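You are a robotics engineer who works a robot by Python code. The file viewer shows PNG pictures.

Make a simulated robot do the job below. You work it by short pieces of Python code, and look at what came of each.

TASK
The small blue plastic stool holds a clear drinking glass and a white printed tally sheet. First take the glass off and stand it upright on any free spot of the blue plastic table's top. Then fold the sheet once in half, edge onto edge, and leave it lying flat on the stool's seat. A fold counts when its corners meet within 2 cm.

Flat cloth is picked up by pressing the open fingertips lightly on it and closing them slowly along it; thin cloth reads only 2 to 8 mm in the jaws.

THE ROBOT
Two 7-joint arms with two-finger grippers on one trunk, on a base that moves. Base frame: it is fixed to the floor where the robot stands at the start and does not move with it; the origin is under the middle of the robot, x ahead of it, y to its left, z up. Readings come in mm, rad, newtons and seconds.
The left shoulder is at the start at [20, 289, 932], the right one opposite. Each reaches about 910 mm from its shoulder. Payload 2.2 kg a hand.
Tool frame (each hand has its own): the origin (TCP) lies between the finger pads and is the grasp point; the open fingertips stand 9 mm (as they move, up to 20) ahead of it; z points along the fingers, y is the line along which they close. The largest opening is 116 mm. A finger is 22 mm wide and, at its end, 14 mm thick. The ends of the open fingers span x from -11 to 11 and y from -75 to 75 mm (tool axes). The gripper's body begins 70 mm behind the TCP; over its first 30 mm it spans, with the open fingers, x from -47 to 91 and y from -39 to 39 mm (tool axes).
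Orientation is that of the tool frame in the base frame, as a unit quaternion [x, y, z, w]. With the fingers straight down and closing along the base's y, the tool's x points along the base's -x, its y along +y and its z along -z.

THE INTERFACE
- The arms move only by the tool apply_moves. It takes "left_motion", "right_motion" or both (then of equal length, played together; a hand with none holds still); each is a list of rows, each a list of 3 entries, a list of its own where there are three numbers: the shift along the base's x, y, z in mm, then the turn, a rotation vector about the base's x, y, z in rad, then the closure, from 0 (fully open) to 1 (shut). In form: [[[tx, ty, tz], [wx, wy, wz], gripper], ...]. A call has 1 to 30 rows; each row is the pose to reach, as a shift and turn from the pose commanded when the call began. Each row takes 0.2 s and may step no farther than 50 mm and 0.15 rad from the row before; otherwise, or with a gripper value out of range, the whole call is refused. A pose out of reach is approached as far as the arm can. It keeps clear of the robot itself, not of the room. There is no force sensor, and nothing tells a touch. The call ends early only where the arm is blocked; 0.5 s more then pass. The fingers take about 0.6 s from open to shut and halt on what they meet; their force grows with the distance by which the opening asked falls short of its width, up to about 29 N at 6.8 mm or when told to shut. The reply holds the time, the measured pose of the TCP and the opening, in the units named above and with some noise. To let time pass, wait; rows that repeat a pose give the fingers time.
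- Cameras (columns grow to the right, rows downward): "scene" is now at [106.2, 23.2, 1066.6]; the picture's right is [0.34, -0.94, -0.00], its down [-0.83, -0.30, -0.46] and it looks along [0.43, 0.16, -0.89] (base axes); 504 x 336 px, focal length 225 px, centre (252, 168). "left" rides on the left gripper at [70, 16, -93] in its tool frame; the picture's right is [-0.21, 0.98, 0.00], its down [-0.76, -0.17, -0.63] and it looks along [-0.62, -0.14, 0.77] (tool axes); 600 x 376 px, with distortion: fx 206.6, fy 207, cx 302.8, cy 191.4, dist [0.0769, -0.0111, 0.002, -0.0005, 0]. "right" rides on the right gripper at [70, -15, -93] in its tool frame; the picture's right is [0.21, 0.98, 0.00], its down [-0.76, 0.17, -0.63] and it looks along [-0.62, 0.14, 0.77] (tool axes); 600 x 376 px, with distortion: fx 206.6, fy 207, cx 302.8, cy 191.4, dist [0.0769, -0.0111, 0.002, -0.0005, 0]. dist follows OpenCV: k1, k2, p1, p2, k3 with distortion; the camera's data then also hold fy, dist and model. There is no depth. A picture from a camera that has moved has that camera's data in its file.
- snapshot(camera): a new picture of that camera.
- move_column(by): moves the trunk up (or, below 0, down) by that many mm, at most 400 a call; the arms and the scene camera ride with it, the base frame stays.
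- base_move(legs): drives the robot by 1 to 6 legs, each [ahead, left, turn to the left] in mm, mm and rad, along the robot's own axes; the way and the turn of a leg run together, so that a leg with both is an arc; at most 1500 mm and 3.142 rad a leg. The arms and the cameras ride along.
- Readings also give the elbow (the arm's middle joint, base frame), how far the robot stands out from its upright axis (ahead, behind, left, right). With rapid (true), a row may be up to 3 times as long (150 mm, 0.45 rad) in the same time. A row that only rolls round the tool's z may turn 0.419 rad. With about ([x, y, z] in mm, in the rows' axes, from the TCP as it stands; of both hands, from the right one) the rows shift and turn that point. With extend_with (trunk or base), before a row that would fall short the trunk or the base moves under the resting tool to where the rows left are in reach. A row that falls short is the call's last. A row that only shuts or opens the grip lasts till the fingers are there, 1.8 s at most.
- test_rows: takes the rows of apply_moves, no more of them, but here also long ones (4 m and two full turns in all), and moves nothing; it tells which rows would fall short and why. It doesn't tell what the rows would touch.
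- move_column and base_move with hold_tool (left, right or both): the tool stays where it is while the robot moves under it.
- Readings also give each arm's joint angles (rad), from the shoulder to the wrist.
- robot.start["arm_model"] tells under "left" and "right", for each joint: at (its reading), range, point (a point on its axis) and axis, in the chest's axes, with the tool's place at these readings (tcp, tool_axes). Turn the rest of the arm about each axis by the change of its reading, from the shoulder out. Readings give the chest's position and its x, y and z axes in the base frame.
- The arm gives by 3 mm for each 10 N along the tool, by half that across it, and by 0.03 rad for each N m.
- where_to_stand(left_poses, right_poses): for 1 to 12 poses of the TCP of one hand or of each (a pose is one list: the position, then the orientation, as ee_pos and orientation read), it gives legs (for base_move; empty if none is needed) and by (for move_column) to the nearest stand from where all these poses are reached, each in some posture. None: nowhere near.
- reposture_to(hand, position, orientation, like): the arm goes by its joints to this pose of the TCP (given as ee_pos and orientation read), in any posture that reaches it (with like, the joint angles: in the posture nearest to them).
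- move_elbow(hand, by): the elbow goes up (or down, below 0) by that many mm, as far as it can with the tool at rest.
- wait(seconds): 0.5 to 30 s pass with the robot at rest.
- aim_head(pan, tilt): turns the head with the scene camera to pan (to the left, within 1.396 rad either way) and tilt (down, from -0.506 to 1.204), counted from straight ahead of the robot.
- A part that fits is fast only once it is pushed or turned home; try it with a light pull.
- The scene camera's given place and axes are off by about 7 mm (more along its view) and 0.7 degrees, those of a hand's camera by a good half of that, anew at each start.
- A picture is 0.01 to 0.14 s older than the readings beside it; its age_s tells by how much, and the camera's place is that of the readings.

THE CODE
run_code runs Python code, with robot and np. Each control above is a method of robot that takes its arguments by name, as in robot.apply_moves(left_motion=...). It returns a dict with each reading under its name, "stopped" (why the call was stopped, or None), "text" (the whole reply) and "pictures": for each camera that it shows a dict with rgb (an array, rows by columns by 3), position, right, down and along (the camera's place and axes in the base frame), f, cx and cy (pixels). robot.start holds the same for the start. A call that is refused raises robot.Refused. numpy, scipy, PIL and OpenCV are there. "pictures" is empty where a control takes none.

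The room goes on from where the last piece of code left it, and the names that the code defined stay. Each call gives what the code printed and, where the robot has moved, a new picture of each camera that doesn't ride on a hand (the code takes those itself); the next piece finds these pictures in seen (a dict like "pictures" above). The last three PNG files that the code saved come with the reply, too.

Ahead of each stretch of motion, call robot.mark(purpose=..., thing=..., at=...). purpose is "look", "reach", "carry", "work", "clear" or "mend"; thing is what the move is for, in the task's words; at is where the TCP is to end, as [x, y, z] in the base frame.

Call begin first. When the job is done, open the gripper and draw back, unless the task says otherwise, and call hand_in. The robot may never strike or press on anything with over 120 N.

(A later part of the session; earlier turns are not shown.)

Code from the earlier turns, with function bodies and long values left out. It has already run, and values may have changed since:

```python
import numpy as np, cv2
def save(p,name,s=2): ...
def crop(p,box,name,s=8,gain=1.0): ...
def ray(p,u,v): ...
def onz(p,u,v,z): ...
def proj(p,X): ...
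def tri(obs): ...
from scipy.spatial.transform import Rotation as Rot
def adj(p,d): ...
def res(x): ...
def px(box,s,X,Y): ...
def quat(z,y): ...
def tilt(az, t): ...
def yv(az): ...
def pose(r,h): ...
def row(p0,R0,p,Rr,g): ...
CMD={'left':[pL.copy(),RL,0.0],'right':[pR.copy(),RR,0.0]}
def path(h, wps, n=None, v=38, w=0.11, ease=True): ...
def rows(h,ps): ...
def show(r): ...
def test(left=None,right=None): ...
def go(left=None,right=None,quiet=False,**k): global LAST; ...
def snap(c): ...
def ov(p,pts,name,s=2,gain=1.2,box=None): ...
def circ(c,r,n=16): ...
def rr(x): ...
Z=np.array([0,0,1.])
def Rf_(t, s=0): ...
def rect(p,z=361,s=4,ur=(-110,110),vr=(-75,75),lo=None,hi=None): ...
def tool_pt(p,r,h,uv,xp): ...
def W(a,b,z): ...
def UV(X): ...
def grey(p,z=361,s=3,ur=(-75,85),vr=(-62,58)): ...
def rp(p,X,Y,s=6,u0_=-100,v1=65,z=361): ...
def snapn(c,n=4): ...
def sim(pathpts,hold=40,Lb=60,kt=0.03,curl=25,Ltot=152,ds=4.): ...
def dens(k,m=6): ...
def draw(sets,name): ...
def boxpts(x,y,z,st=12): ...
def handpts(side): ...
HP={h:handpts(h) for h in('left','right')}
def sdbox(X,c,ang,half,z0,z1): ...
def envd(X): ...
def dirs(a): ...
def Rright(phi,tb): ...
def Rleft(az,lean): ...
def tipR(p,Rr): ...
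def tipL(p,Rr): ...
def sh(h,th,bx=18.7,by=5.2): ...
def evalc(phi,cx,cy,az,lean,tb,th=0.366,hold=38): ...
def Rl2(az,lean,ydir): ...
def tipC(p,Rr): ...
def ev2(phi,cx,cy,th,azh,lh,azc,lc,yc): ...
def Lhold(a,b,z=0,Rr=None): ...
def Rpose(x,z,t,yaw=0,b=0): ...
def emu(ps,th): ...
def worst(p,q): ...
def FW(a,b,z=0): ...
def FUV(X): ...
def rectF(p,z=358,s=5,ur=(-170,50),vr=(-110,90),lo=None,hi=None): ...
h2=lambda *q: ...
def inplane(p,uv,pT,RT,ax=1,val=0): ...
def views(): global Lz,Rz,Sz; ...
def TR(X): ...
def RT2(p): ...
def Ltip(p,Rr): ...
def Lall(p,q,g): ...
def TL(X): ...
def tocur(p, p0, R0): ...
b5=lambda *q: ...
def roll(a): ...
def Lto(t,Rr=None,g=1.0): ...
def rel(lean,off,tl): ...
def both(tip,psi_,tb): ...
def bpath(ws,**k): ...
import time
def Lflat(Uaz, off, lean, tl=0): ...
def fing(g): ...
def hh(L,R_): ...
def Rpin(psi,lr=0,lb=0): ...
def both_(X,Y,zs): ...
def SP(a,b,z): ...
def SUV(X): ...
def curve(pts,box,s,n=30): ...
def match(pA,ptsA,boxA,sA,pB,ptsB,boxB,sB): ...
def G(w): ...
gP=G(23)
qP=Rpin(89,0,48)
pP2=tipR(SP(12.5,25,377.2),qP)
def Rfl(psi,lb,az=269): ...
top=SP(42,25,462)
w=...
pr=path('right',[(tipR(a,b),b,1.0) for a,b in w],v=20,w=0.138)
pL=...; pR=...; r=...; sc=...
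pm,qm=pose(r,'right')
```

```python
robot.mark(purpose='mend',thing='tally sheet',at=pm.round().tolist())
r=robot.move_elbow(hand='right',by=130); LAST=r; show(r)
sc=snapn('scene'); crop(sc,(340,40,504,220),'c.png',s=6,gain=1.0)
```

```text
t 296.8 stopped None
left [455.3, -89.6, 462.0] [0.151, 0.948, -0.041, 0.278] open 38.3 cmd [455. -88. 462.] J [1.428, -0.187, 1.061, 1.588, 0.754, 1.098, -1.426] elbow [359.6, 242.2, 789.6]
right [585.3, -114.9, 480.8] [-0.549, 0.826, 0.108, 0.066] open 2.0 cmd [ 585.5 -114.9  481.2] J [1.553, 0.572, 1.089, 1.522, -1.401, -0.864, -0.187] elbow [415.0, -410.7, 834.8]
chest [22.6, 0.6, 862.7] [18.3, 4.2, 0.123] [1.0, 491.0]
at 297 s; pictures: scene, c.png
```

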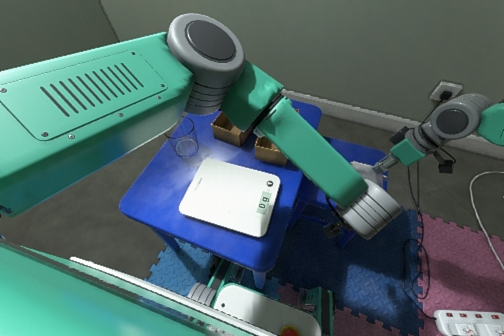

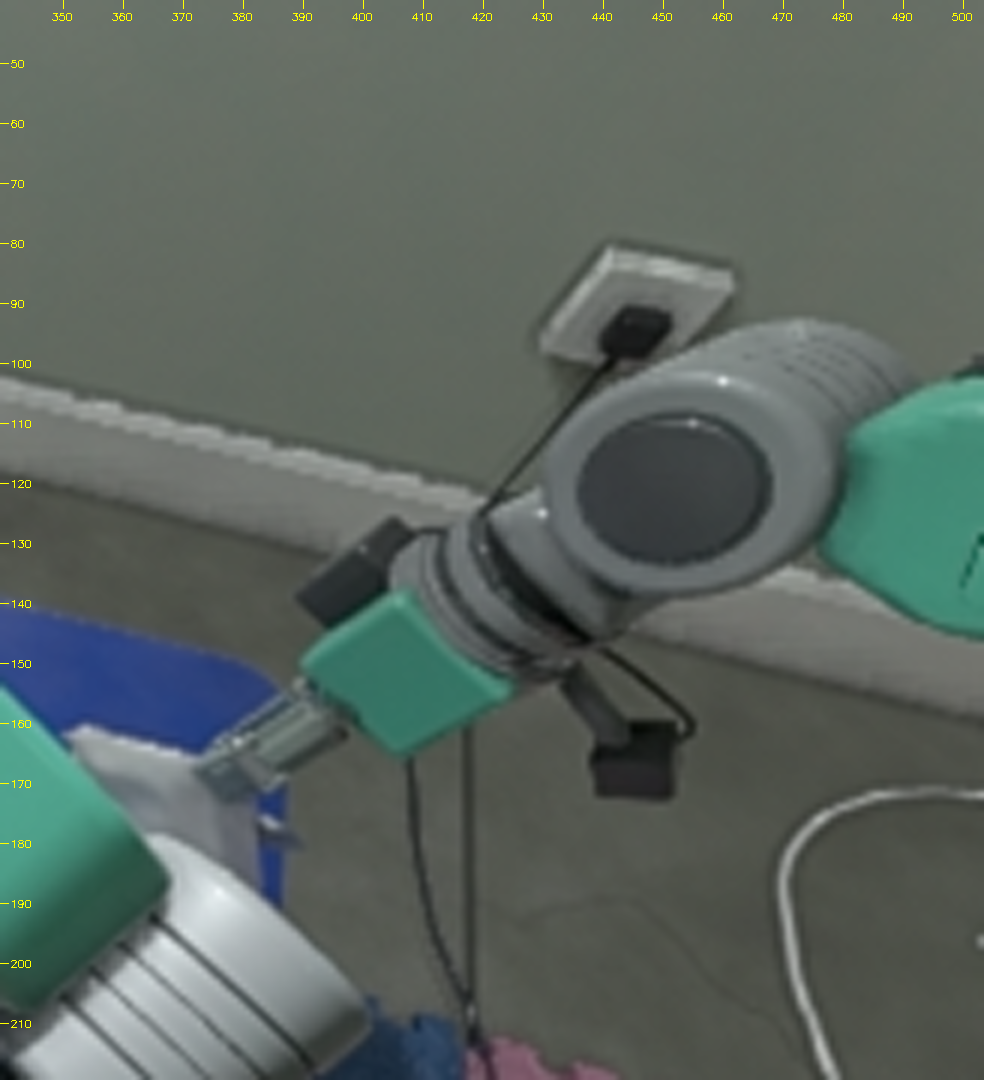

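```python
pm,qm=pose(r,'right'); CMD['right']=[pm,qm,1.0]
robot.mark(purpose='carry',thing='tally sheet',at=[578,-125,465])
w=[([583,-108,462],Rfl(-60,25)),([578,-106,457],Rfl(-88,46)),([578,-106,452],Rfl(-88,58))]
pr=path('right',[(tipR(a,b),b,1.0) for a,b in w],v=20,w=0.085)
t=test(right=pr); print(len(pr),min(hh(CMD['left'],b)[0] for b in pr),t)
if len(pr)<=30 and t.startswith('every'):
    r=go(right=pr)
    time.sleep(2)
    pL=snapn('left');pR=snapn('right');sc=snapn('scene')
    ov(pL,[],'a.png',s=2);ov(pR,[],'b.png',s=2)
```

```text
22 72.3 every row is in reach
t 302.0 stopped None
left [455.6, -89.4, 461.8] [0.151, 0.948, -0.041, 0.278] open 38.3 cmd [455. -88. 462.] J [1.426, -0.185, 1.061, 1.587, 0.752, 1.096, -1.426] elbow [359.6, 242.2, 789.6]
right [577.9, -124.4, 464.4] [-0.014, 0.875, 0.483, 0.018] open 2.0 cmd [ 577.7 -123.4  462.9] J [1.049, 0.82, 1.557, 1.421, -0.684, -0.663, -0.061] elbow [339.9, -489.8, 719.6]
chest [23.6, 1.3, 863.7] [18.3, 4.2, 0.123] [1.0, 491.0]
at 305 s; pictures: scene, a.png, b.png
```

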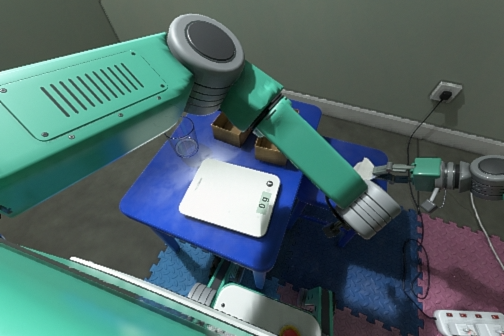

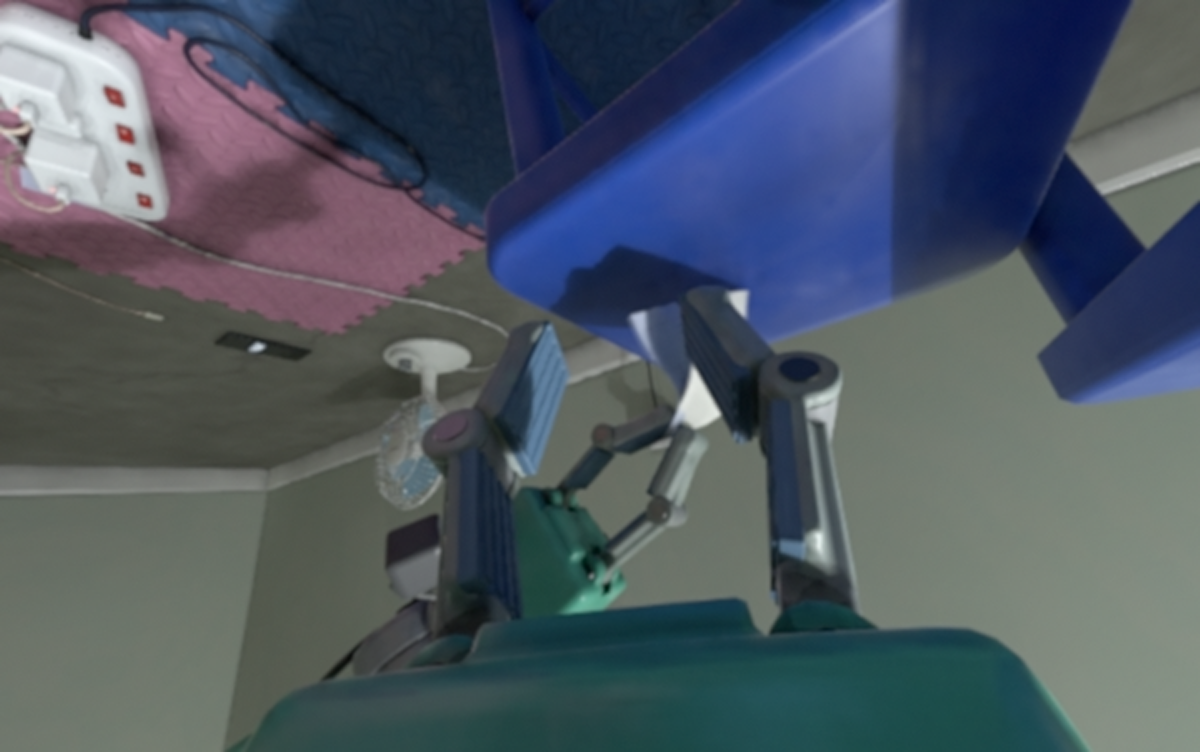

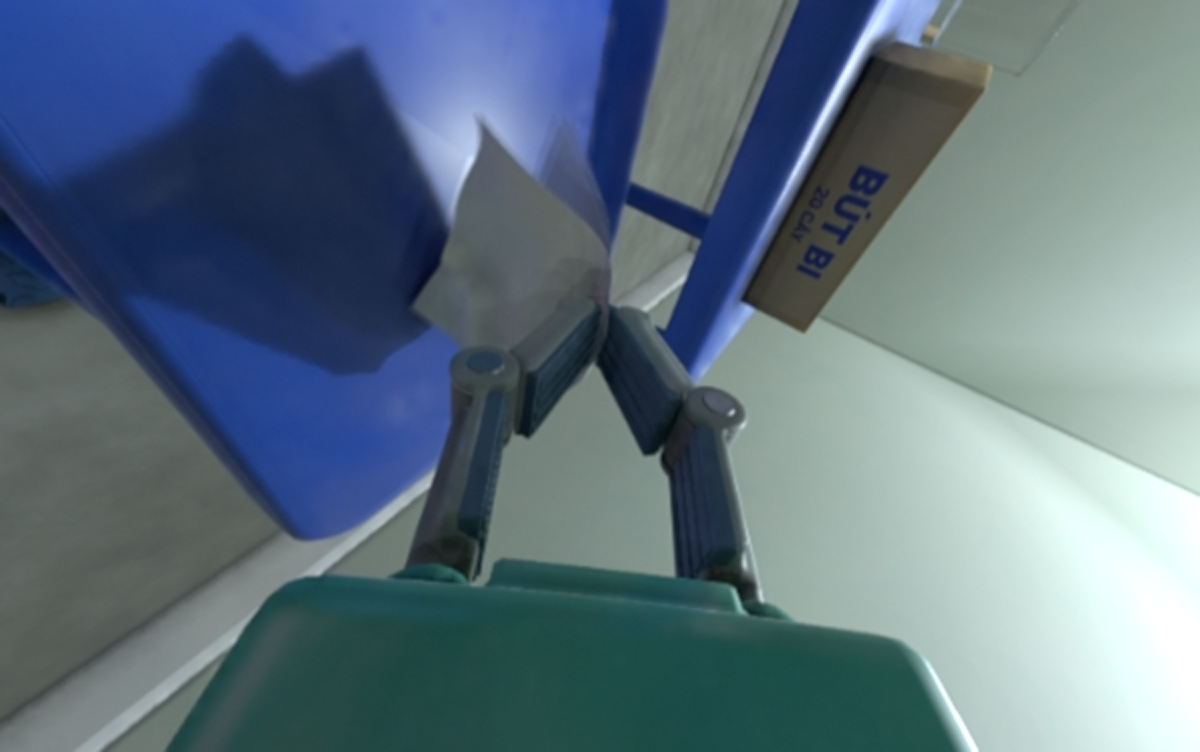

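```python
bl=(295,125,395,235);br=(190,40,330,200)
crop(pL,bl,'a.png',s=8,gain=1.2);crop(pR,br,'b.png',s=6,gain=1.7)
h=lambda X,Y:(X/2-.25,Y/2-.25)
print('top near',tri([(pR,*h(562,120)),(pL,*h(748,291))]))
print('plateau',tri([(pR,*h(412,307)),(pL,*h(628,315))]))
for z in(360,370,380,390,400):
    X=onz(pR,*h(412,307),z); X2=onz(pR,*h(478,118),z); print(X.round(),np.linalg.norm(X-[578,-106,452]).round(),((proj(pL,X)-bl[:2]+.5)*8).round(),'|',X2.round(),np.linalg.norm(X2-[578,-106,452]).round(),((proj(pL,X2)-bl[:2]+.5)*8).round())
```

```text
top near (array([540.8, -59.6, 401. ]), [11.2, 11.2])
plateau (array([ 592.8, -130.4,  381.3]), [7.3, 7.3])
[ 619. -107.  360.] 101.0 [343. 198.] | [546. -73. 360.] 103.0 [ 403. -112.]
[ 611. -115.  370.] 89.0 [296. 244.] | [543. -84. 370.] 92.0 [336. -28.]
[ 602. -123.  380.] 78.0 [246. 293.] | [540. -94. 380.] 82.0 [268.  56.]
[ 594. -130.  390.] 69.0 [194. 344.] | [ 537. -104.  390.] 74.0 [199. 140.]
[ 586. -138.  400.] 62.0 [139. 397.] | [ 534. -114.  400.] 69.0 [130. 225.]
at 305 s; pictures: a.png, b.png
```

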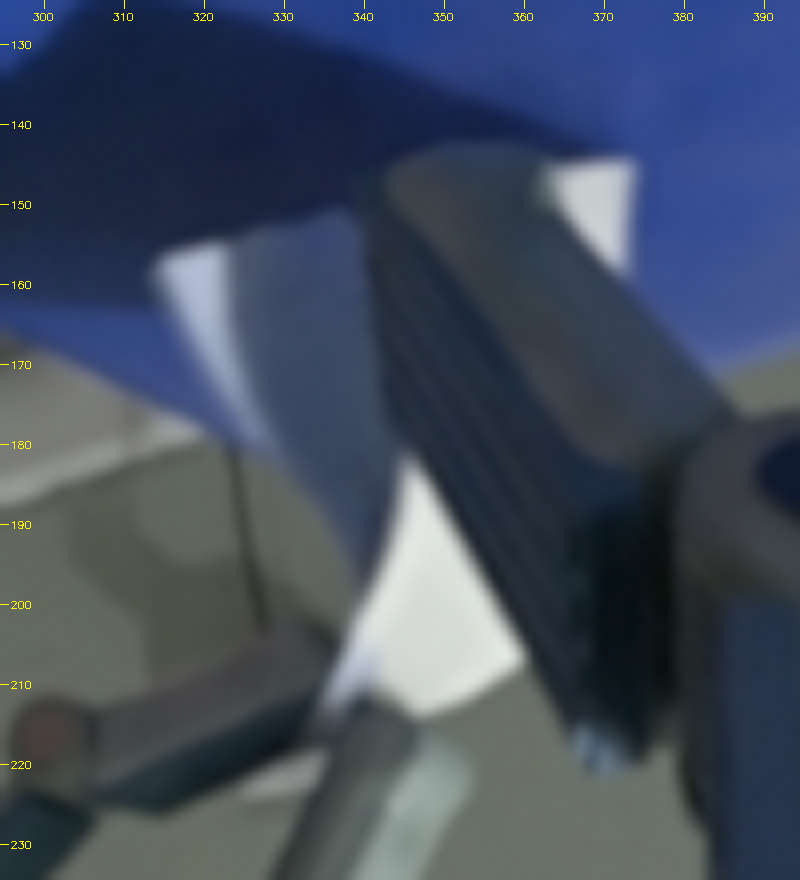

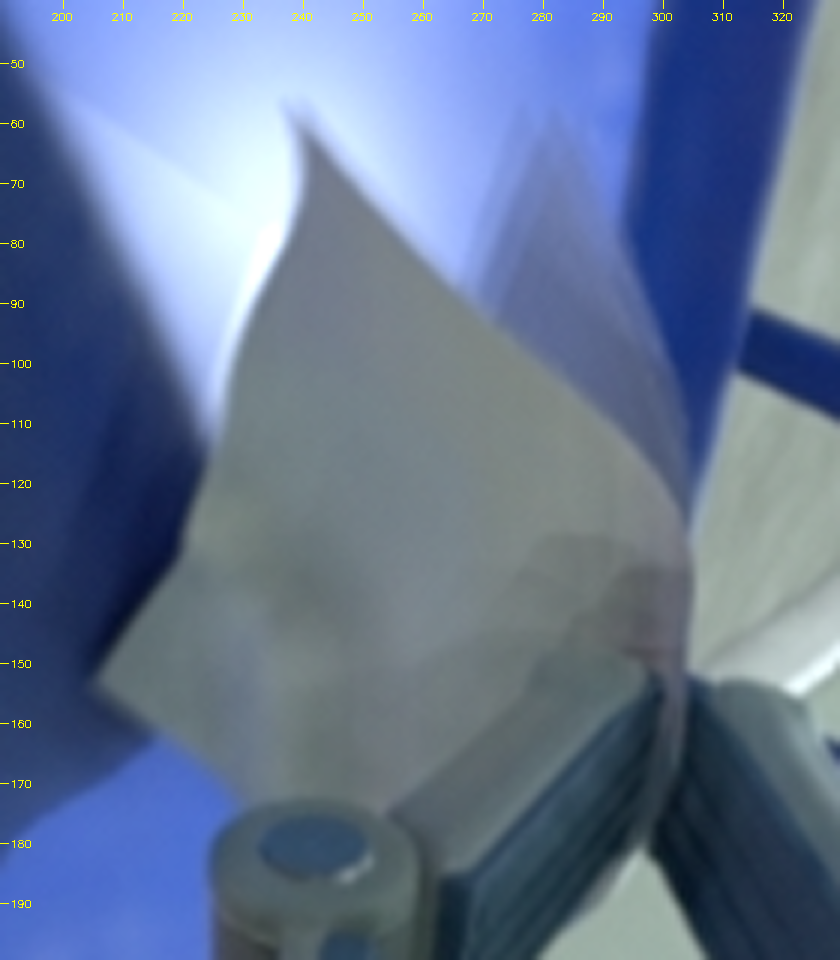

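```python
qD=Rfl(-88,58)
robot.mark(purpose='carry',thing='tally sheet',at=tipR([578,-98,417],qD).round().tolist())
w=[[578,-80,460],[578,-35,459],[578,-26,451],[578,-34,443],[578,-58,434],[578,-80,426],[578,-98,417]]
pr=path('right',[(tipR(a,qD),qD,1.0) for a in w],v=9)
t=test(right=pr); print(len(pr),min(hh(CMD['left'],b)[0] for b in pr),t)
if len(pr)<=30 and t.startswith('every'):
    r=go(right=pr)
    time.sleep(0.7)
    pL=snapn('left');pR=snapn('right');sc=snapn('scene')
    bl=(290,95,430,225);br=(200,40,380,220)
    crop(pL,bl,'a.png',s=7,gain=1.2);crop(pR,br,'b.png',s=5,gain=1.4)
```

```text
23 25.2 every row is in reach
t 309.9 stopped None
left [455.5, -89.5, 461.8] [0.151, 0.948, -0.041, 0.278] open 38.3 cmd [455. -88. 462.] J [1.426, -0.187, 1.059, 1.587, 0.752, 1.096, -1.426] elbow [359.6, 242.2, 789.6]
right [577.4, -115.6, 429.5] [-0.013, 0.875, 0.483, 0.018] open 2.0 cmd [ 577.7 -115.4  427.9] J [0.995, 0.756, 1.562, 1.325, -0.648, -0.661, -0.145] elbow [341.3, -475.9, 699.2]
chest [23.6, 1.4, 864.1] [18.3, 4.2, 0.123] [1.0, 491.0]
at 311 s; pictures: scene, a.png, b.png
```

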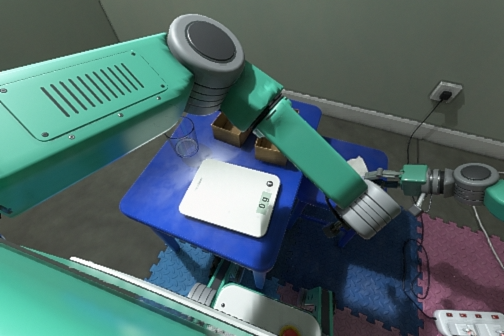

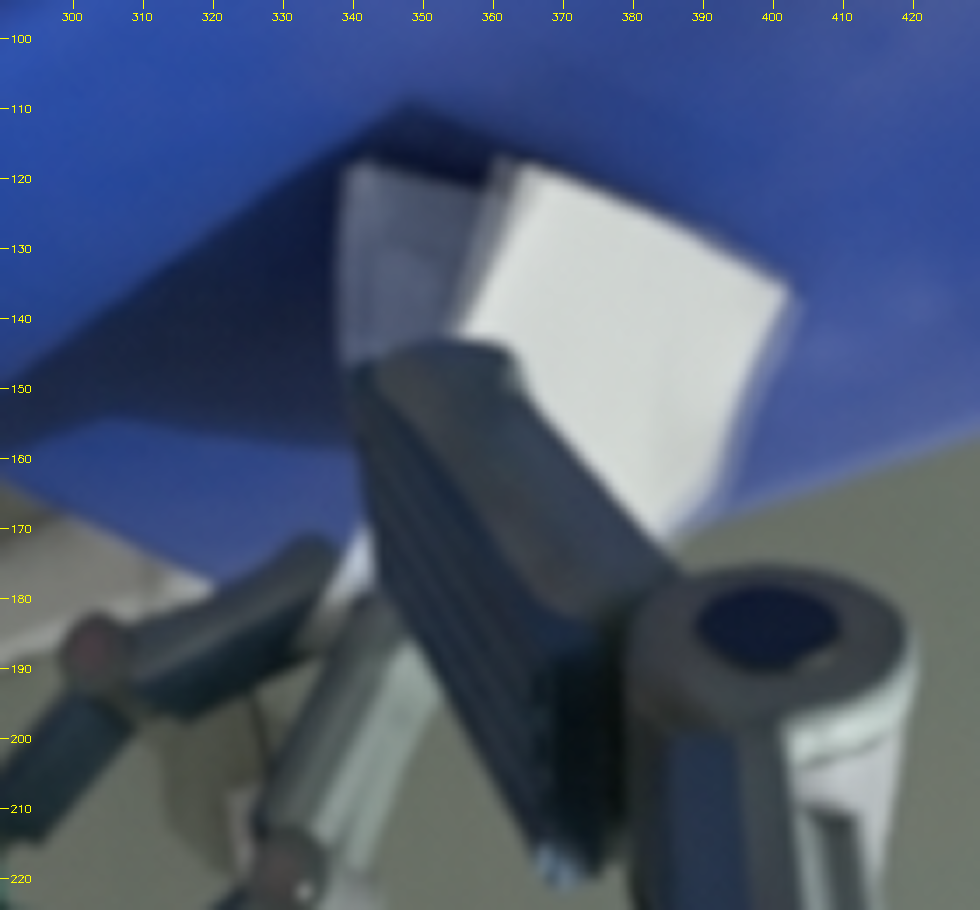

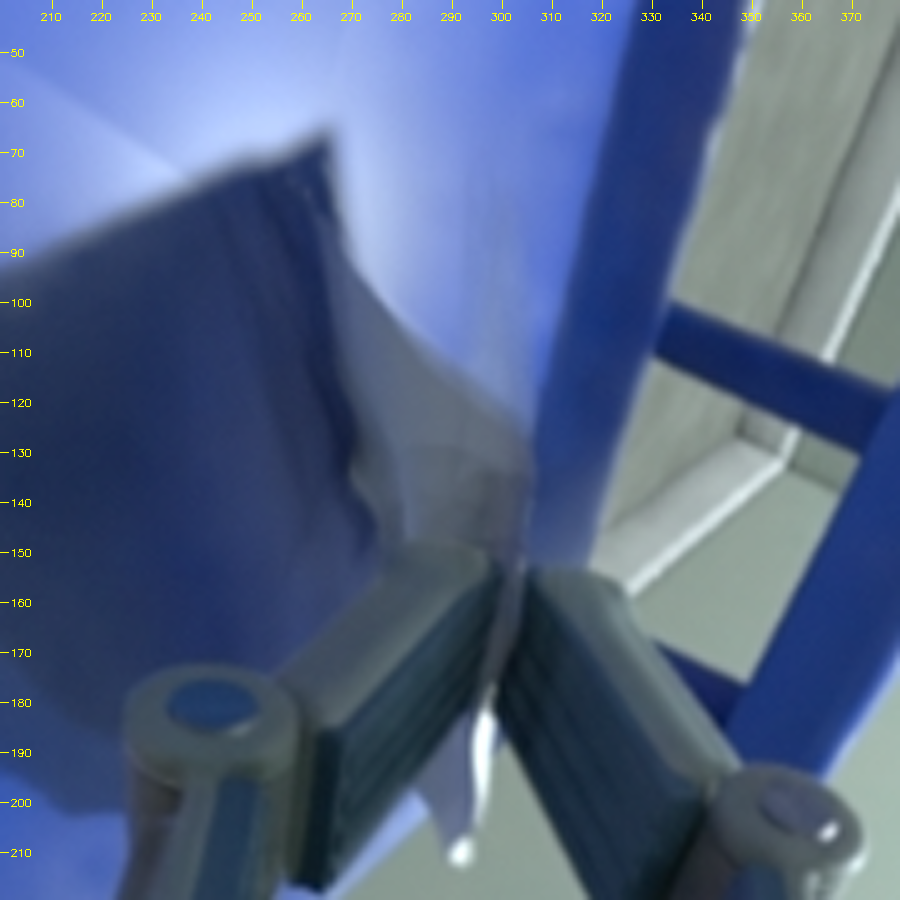

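```python
w=[[578,-118,405],[578,-136,391],[578,-148,379]]
robot.mark(purpose='carry',thing='tally sheet',at=tipR(w[-1],qD).round().tolist())
pr=path('right',[(tipR(a,qD),qD,1.0) for a in w],v=9)
t=test(right=pr); print(len(pr),Lall(*pr[-1])[-32:,2].min(),(qD.apply(HP['right'])+pr[-1][0])[:,2].min(),t)
if t.startswith('every'):
    r=go(right=pr)
    time.sleep(0.7)
    pL=snapn('left');pR=snapn('right');sc=snapn('scene')
    bl=(265,85,385,195);br=(220,40,400,220)
    crop(pL,bl,'a.png',s=8,gain=1.2);crop(pR,br,'b.png',s=5,gain=1.4)
```

```text
10 369.50457298829394 363.3153311389781 every row is in reach
t 313.7 stopped None
left [455.4, -89.5, 461.8] [0.151, 0.948, -0.041, 0.278] open 38.3 cmd [455. -88. 462.] J [1.424, -0.187, 1.059, 1.585, 0.75, 1.094, -1.426] elbow [359.6, 242.2, 789.6]
right [577.0, -165.3, 389.9] [-0.013, 0.875, 0.483, 0.018] open 2.0 cmd [ 577.7 -165.4  389.9] J [0.892, 0.764, 1.639, 1.185, -0.604, -0.773, -0.3] elbow [324.3, -479.0, 677.9]
chest [23.4, 1.7, 865.2] [18.3, 4.2, 0.123] [1.0, 491.0]
at 315 s; pictures: scene, a.png, b.png
```

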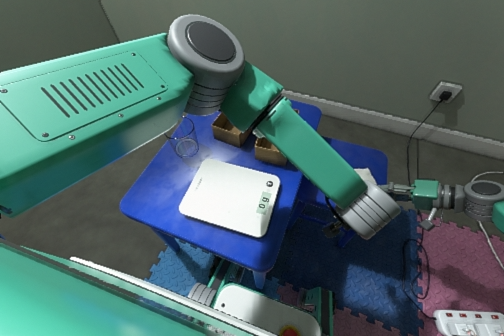

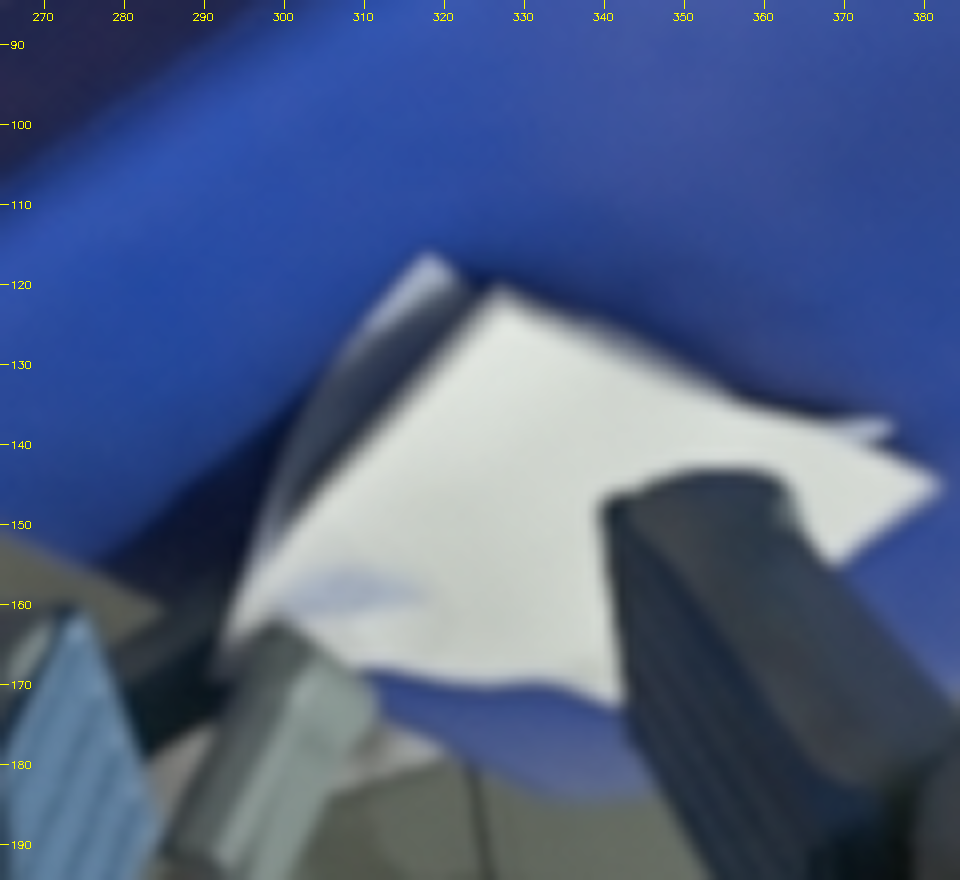

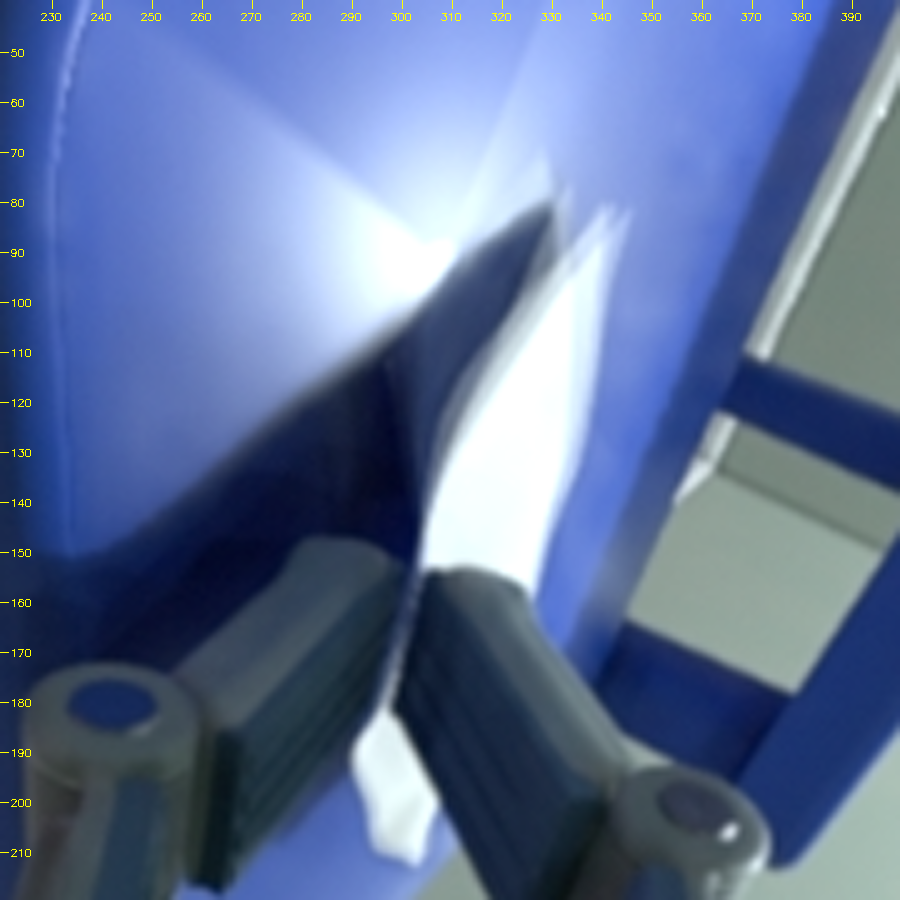

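```python
p0=CMD['right'][0]; g14=G(15); Bk=dirs(269)[0]
qV=Rfl(-88,30); pV=tipR([585,-195,440],qV)
robot.mark(purpose='clear',thing='tally sheet',at=pV.round().tolist())
go(right=[(p0,qD,g14),(p0,qD,g14),(p0,qD,g14)],quiet=True)
pr=path('right',[(p0+Bk*16+Z*1,qD,g14),(p0+Bk*34+Z*14,qD,g14),(pV,qV,G(40))],v=12,w=0.08)
t=test(right=pr); print(len(pr),[round(Lall(*b)[-32:,2].min()) for b in pr],t)
r=go(right=pr)
time.sleep(2)
pL=snapn('left');pR=snapn('right');sc=snapn('scene')
bl=(265,85,385,195);br=(250,50,420,220)
crop(pL,bl,'a.png',s=8,gain=1.2);crop(pR,br,'b.png',s=6,gain=1.1)
```

```text
12 [363, 363, 366, 374, 380, 385, 392, 399, 406, 414, 422, 425] every row is in reach
t 320.1 stopped None
left [455.5, -89.5, 461.8] [0.151, 0.948, -0.041, 0.278] open 38.3 cmd [455. -88. 462.] J [1.428, -0.185, 1.061, 1.588, 0.752, 1.096, -1.426] elbow [359.6, 242.2, 789.6]
right [584.4, -205.3, 457.1] [-0.017, 0.967, 0.256, 0.01] open 43.2 cmd [ 584.8 -205.2  457.8] J [1.401, 0.857, 1.19, 1.517, -1.154, -0.721, 0.463] elbow [360.0, -503.8, 798.6]
chest [22.3, 1.7, 862.6] [18.3, 4.2, 0.123] [1.0, 491.0]
at 320 s; pictures: scene, a.png, b.png
```

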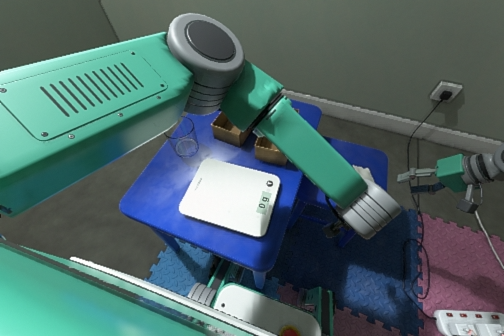

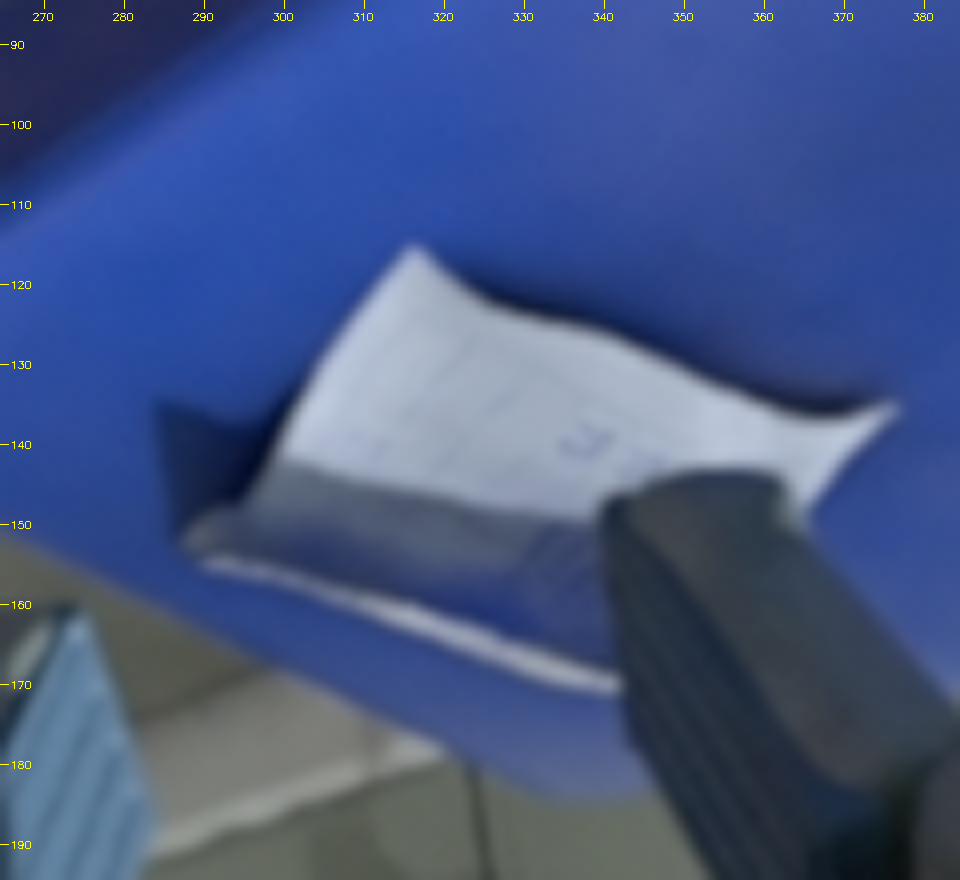

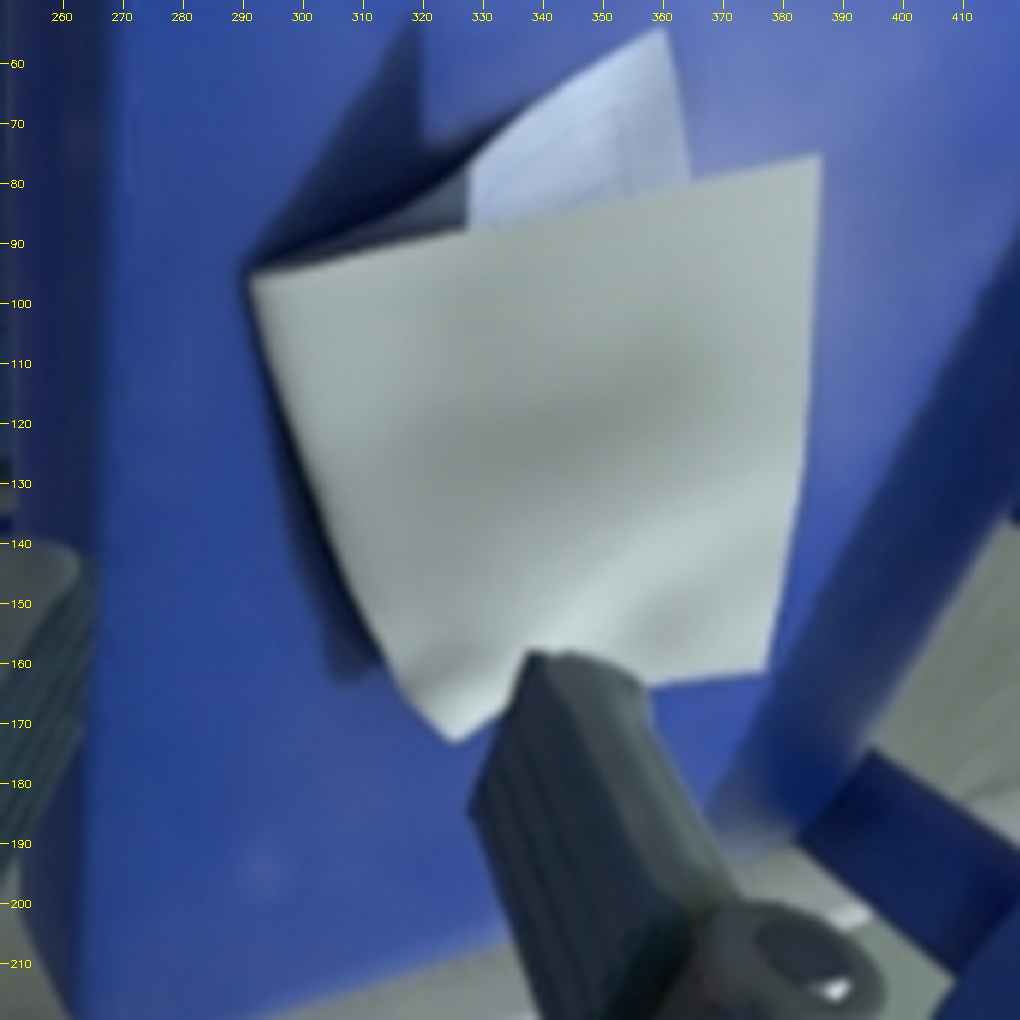

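```python
def T2(a,b): X,e=tri([(pR,*px(br,6,*a)),(pL,*px(bl,8,*b))]); return X,e
print('bottom near',T2((663,25),(415,243)),'fold near',T2((248,278),(185,550)))
print('bottom far',[onz(pL,*px(bl,8,900,407),z).round() for z in(361,365)])
for z in(375,385,395,405,415):
    print([ (onz(pR,*px(br,6,*a),z).round().tolist(),((proj(pL,onz(pR,*px(br,6,*a),z))-bl[:2]+.5)*8).round().tolist()) for a in((820,153),(767,670),(455,745))])
crop(sc,(340,150,400,210),'c.png',s=12,gain=1.0)
```

```text
bottom near (array([ 530.4, -102.6,  358.4]), [3.5, 3.5]) fold near (array([ 571.5, -166.7,  362. ]), [4.5, 4.5])
bottom far [array([618., -53., 361.]), array([611., -52., 365.])]
[([537.0, -80.0, 375.0], [593.0, 292.0]), ([641.0, -17.0, 375.0], [1175.0, 459.0]), ([651.0, -107.0, 375.0], [651.0, 653.0])]
[([536.0, -92.0, 385.0], [511.0, 391.0]), ([632.0, -33.0, 385.0], [1075.0, 529.0]), ([642.0, -118.0, 385.0], [593.0, 703.0])]
[([534.0, -105.0, 395.0], [430.0, 488.0]), ([624.0, -50.0, 395.0], [975.0, 599.0]), ([633.0, -128.0, 395.0], [533.0, 754.0])]
[([533.0, -117.0, 405.0], [351.0, 584.0]), ([616.0, -66.0, 405.0], [873.0, 671.0]), ([624.0, -139.0, 405.0], [470.0, 807.0])]
[([531.0, -129.0, 415.0], [271.0, 679.0]), ([608.0, -82.0, 415.0], [769.0, 744.0]), ([615.0, -149.0, 415.0], [405.0, 862.0])]
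at 320 s; pictures: c.png
```

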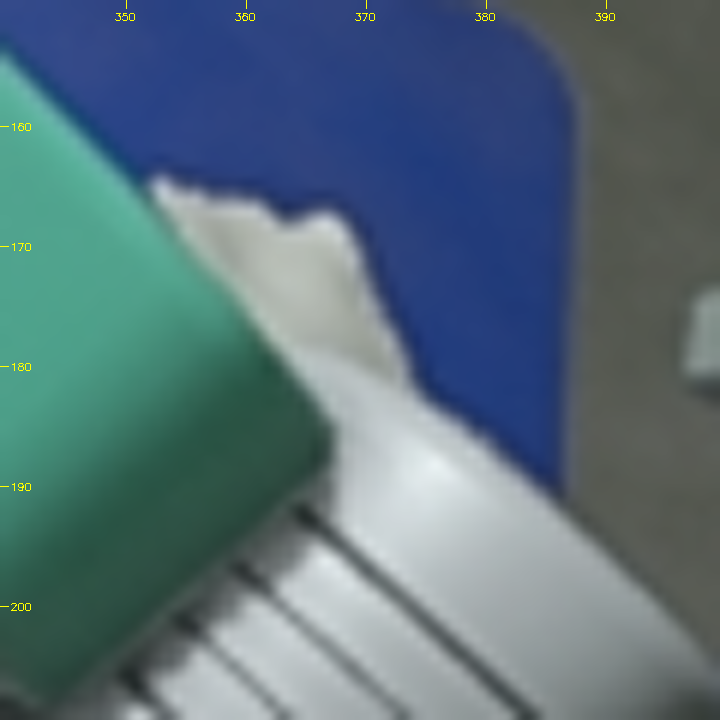

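```python
F0=onz(pR,*px(br,6,248,278),360.5); C0=onz(pR,*px(br,6,663,25),359.5); print(F0,C0,np.linalg.norm(F0-C0))
d=C0-F0; az=np.degrees(np.arctan2(d[1],d[0])); print(az)
O=np.array([F0[0],F0[1],0.]); U,V=dirs(az)
def onb(p,u,v,b):
    o,d=ray(p,u,v); return o+d*(b-(o-O)@V)/(d@V)
print('bottom',[SUV(onb(pR,*px(br,6,*a),0)).tolist() for a in[(300,258),(350,238),(400,213),(440,185),(470,160),(530,108),(600,60)]])
print('top',[SUV(onb(pR,*px(br,6,*a),0)).tolist() for a in[(320,266),(400,245),(470,232),(580,205),(700,180),(820,153)]])
for o in match(pR,[(248,278),(275,380),(310,490),(350,590),(385,665)],br,6,pL,[(185,550),(200,565),(400,630),(620,695)],bl,8): print('fold',o)
print(pR['position'],pL['position'])
for a in[(310,490),(385,665),(455,745)]: print([SUV(onz(pR,*px(br,6,*a),z)).tolist() for z in(361,368,375)])
print([SUV(onz(pR,*px(br,6,767,670),z)).tolist() for z in(390,400,410)],SUV([617,-53,361]))
```

```text
[ 568.32949093 -169.62347501  360.5       ] [ 527.92405751 -107.34612795  359.5       ] 74.24329604186319
122.9754363693522
bottom [[7.7, 0.0, 362.8], [15.2, 0.0, 364.9], [23.2, -0.0, 366.0], [30.7, -0.0, 365.1], [37.0, 0.0, 363.6], [50.0, 0.0, 360.0], [63.4, 0.0, 358.7]]
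top [[8.7, 0.0, 367.1], [19.0, 0.0, 372.7], [27.0, -0.0, 378.6], [39.9, 0.0, 386.4], [52.6, 0.0, 395.3], [64.8, -0.0, 403.5]]
fold ((248, 278), [0.7, -4.3, 362.0], 4.5)
fold ((275, 380), [-2.2, -13.8, 364.9], 0.0)
fold ((310, 490), [-3.2, -33.1, 367.6], 0.1)
fold ((350, 590), [-3.1, -53.0, 371.4], 0.1)
fold ((385, 665), [-2.2, -70.7, 374.8], 0.2)
[ 514.3 -269.   528.3] [355.6 -41.6 505.4]
[[-1.1, -38.4, 361.0], [-3.3, -32.6, 368.0], [-5.5, -26.8, 375.0]]
[[2.6, -86.3, 361.0], [0.2, -78.6, 368.0], [-2.2, -70.8, 375.0]]
[[12.9, -121.8, 361.0], [10.1, -112.5, 368.0], [7.3, -103.3, 375.0]]
[[75.0, -120.2, 390.0], [65.7, -104.3, 400.0], [56.3, -88.4, 410.0]] [  71.3 -104.3  361. ]
at 320 s; pictures: none, as the robot has not moved
```

```python
def worstR(p,q):
    X=q.apply(HP['right'])+p; e=envd(X) if False else None
    d=[min(envd(x[None])[k] for k in('table','box','scale')) for x in X]; i=int(np.argmin(d)); return round(d[i]),HP['right'][i].round(),X[i].round()
gF=G(64)
for lean in(12,18):
    qF=Rfl(az-270,lean,az); pF=tipC(SP(64,-51,360.0),qF)
    p1=tipC(SP(53,-51,402),qF); p0=tipC(SP(42,-48,425),qF)
    pr=path('right',[(p0,qF,gF),(p1,qF,gF),(tipC(SP(61,-51,380),qF),qF,gF),(pF,qF,gF)],v=12,w=0.1)
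    print(lean,len(pr),worstR(pF,qF),min(hh(CMD['left'],b)[0] for b in pr),test(right=pr)[:200],[round(Lall(*b)[-32:,2].min()) for b in pr])
```

```text
12 22 (61, array([  94.,    4., -118.]), array([520.,   7., 478.])) 27.0 every row is in reach [426, 426, 426, 427, 427, 428, 428, 428, 429, 429, 429, 429, 428, 428, 426, 416, 405, 395, 385, 375, 367, 363]
18 22 (49, array([  94.,    4., -118.]), array([513.,  16., 466.])) 23.1 every row is in reach [426, 426, 426, 427, 427, 428, 428, 429, 429, 429, 429, 429, 428, 428, 427, 418, 406, 396, 386, 375, 367, 362]
at 320 s; pictures: scene
```

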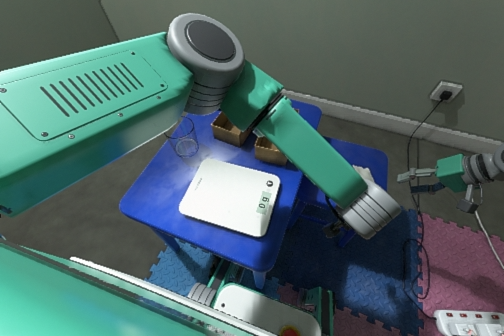

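```python
qF=Rfl(az-270,17,az); pF=tipC(SP(64,-51,359.6),qF)
robot.mark(purpose='work',thing='tally sheet',at=pF.round().tolist())
pr=path('right',[(tipC(SP(42,-48,422),qF),qF,gF),(tipC(SP(53,-51,402),qF),qF,gF),(tipC(SP(61,-51,380),qF),qF,gF),(pF,qF,gF)],v=11,w=0.1)
r=go(right=pr)
time.sleep(0.7)
pL=snapn('left');pR=snapn('right');sc=snapn('scene')
bl=(265,85,385,195);br=(190,80,420,260)
crop(pL,bl,'a.png',s=8,gain=1.2);crop(pR,br,'b.png',s=5,gain=1.1)
```

```text
t 325.1 stopped None
left [455.4, -89.5, 461.9] [0.151, 0.948, -0.041, 0.278] open 38.3 cmd [455. -88. 462.] J [1.426, -0.188, 1.059, 1.583, 0.754, 1.096, -1.428] elbow [359.8, 242.0, 789.7]
right [577.5, -92.6, 382.7] [0.472, 0.869, -0.071, 0.129] open 63.1 cmd [578.5 -91.6 382.5] J [1.449, 0.18, 0.89, 1.302, -1.763, -1.07, 2.409] elbow [435.3, -276.9, 789.7]
chest [23.1, 3.6, 864.8] [18.3, 4.2, 0.123] [1.0, 491.0]
at 325 s; pictures: scene, a.png, b.png
```

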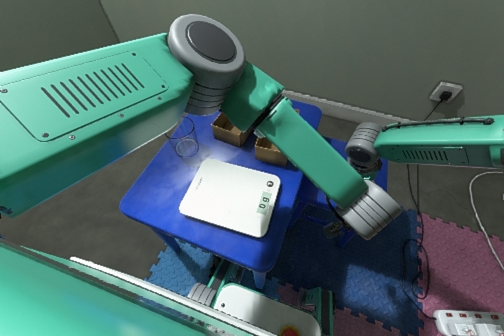

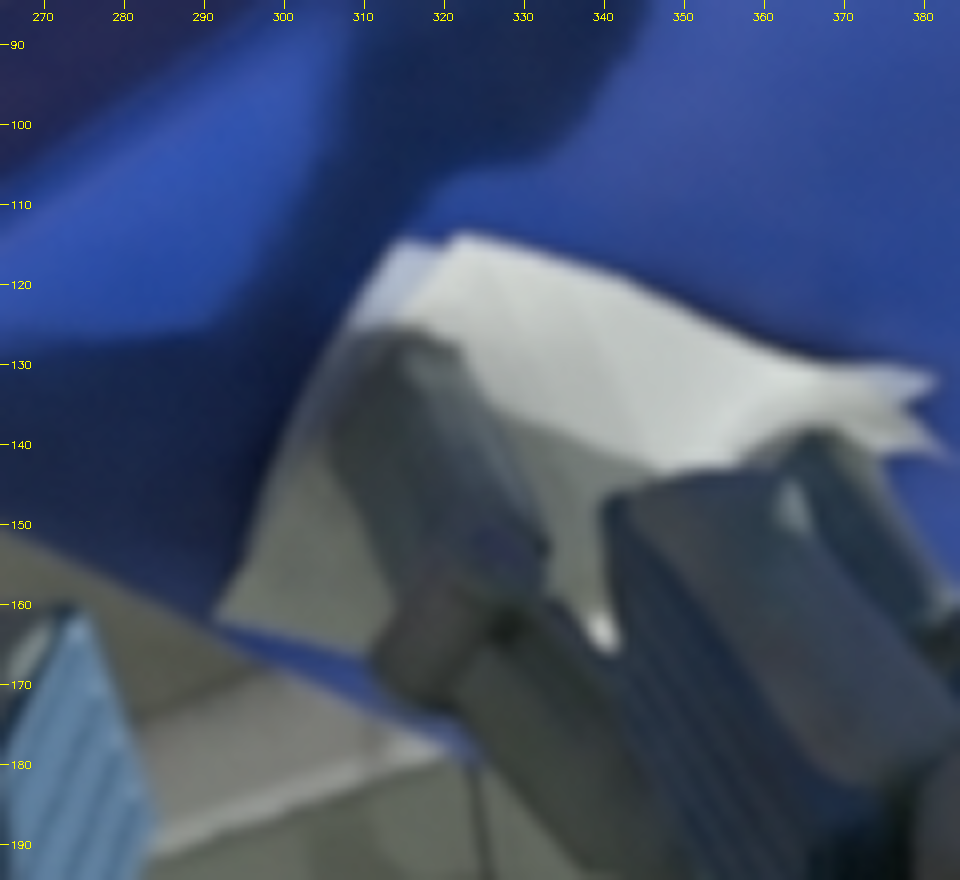

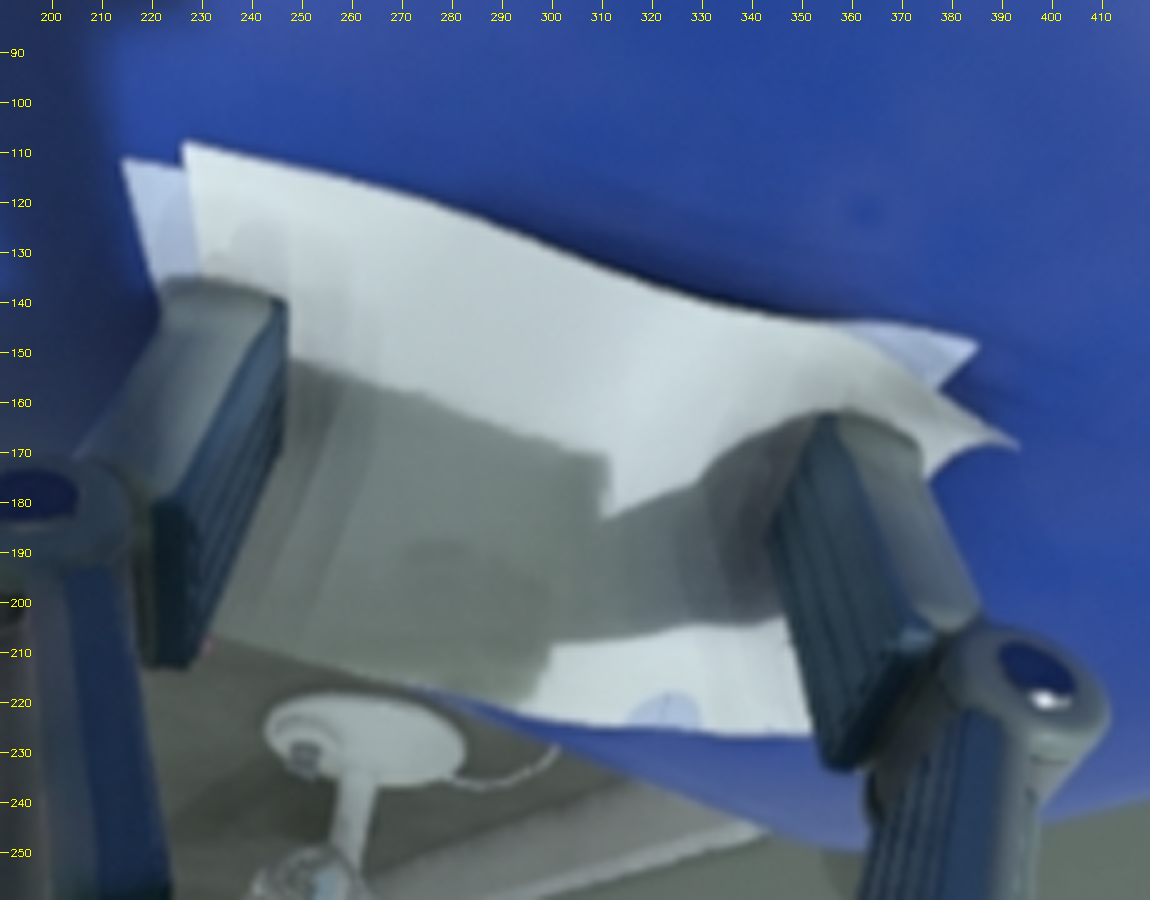

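```python
t0=time.time(); pRa,pLa=pR,pL
r=robot.wait(seconds=30); print(time.time()-t0); show(r)
pL=snapn('left');pR=snapn('right')
crop(pL,bl,'a.png',s=8,gain=1.2);crop(pR,br,'b.png',s=5,gain=1.1)
```

```text
72.58952617645264
t 355.1 stopped None
left [455.4, -89.5, 461.9] [0.151, 0.948, -0.041, 0.278] open 38.3 cmd [455. -88. 462.] J [1.426, -0.188, 1.059, 1.583, 0.754, 1.096, -1.428] elbow [359.8, 242.0, 789.7]
right [577.3, -92.5, 382.7] [0.472, 0.869, -0.071, 0.129] open 63.1 cmd [578.5 -91.6 382.5] J [1.449, 0.182, 0.89, 1.304, -1.763, -1.068, 2.409] elbow [435.3, -276.9, 789.7]
chest [23.0, 3.6, 864.8] [18.3, 4.2, 0.123] [1.0, 491.0]
at 355 s; pictures: scene, a.png, b.png
```

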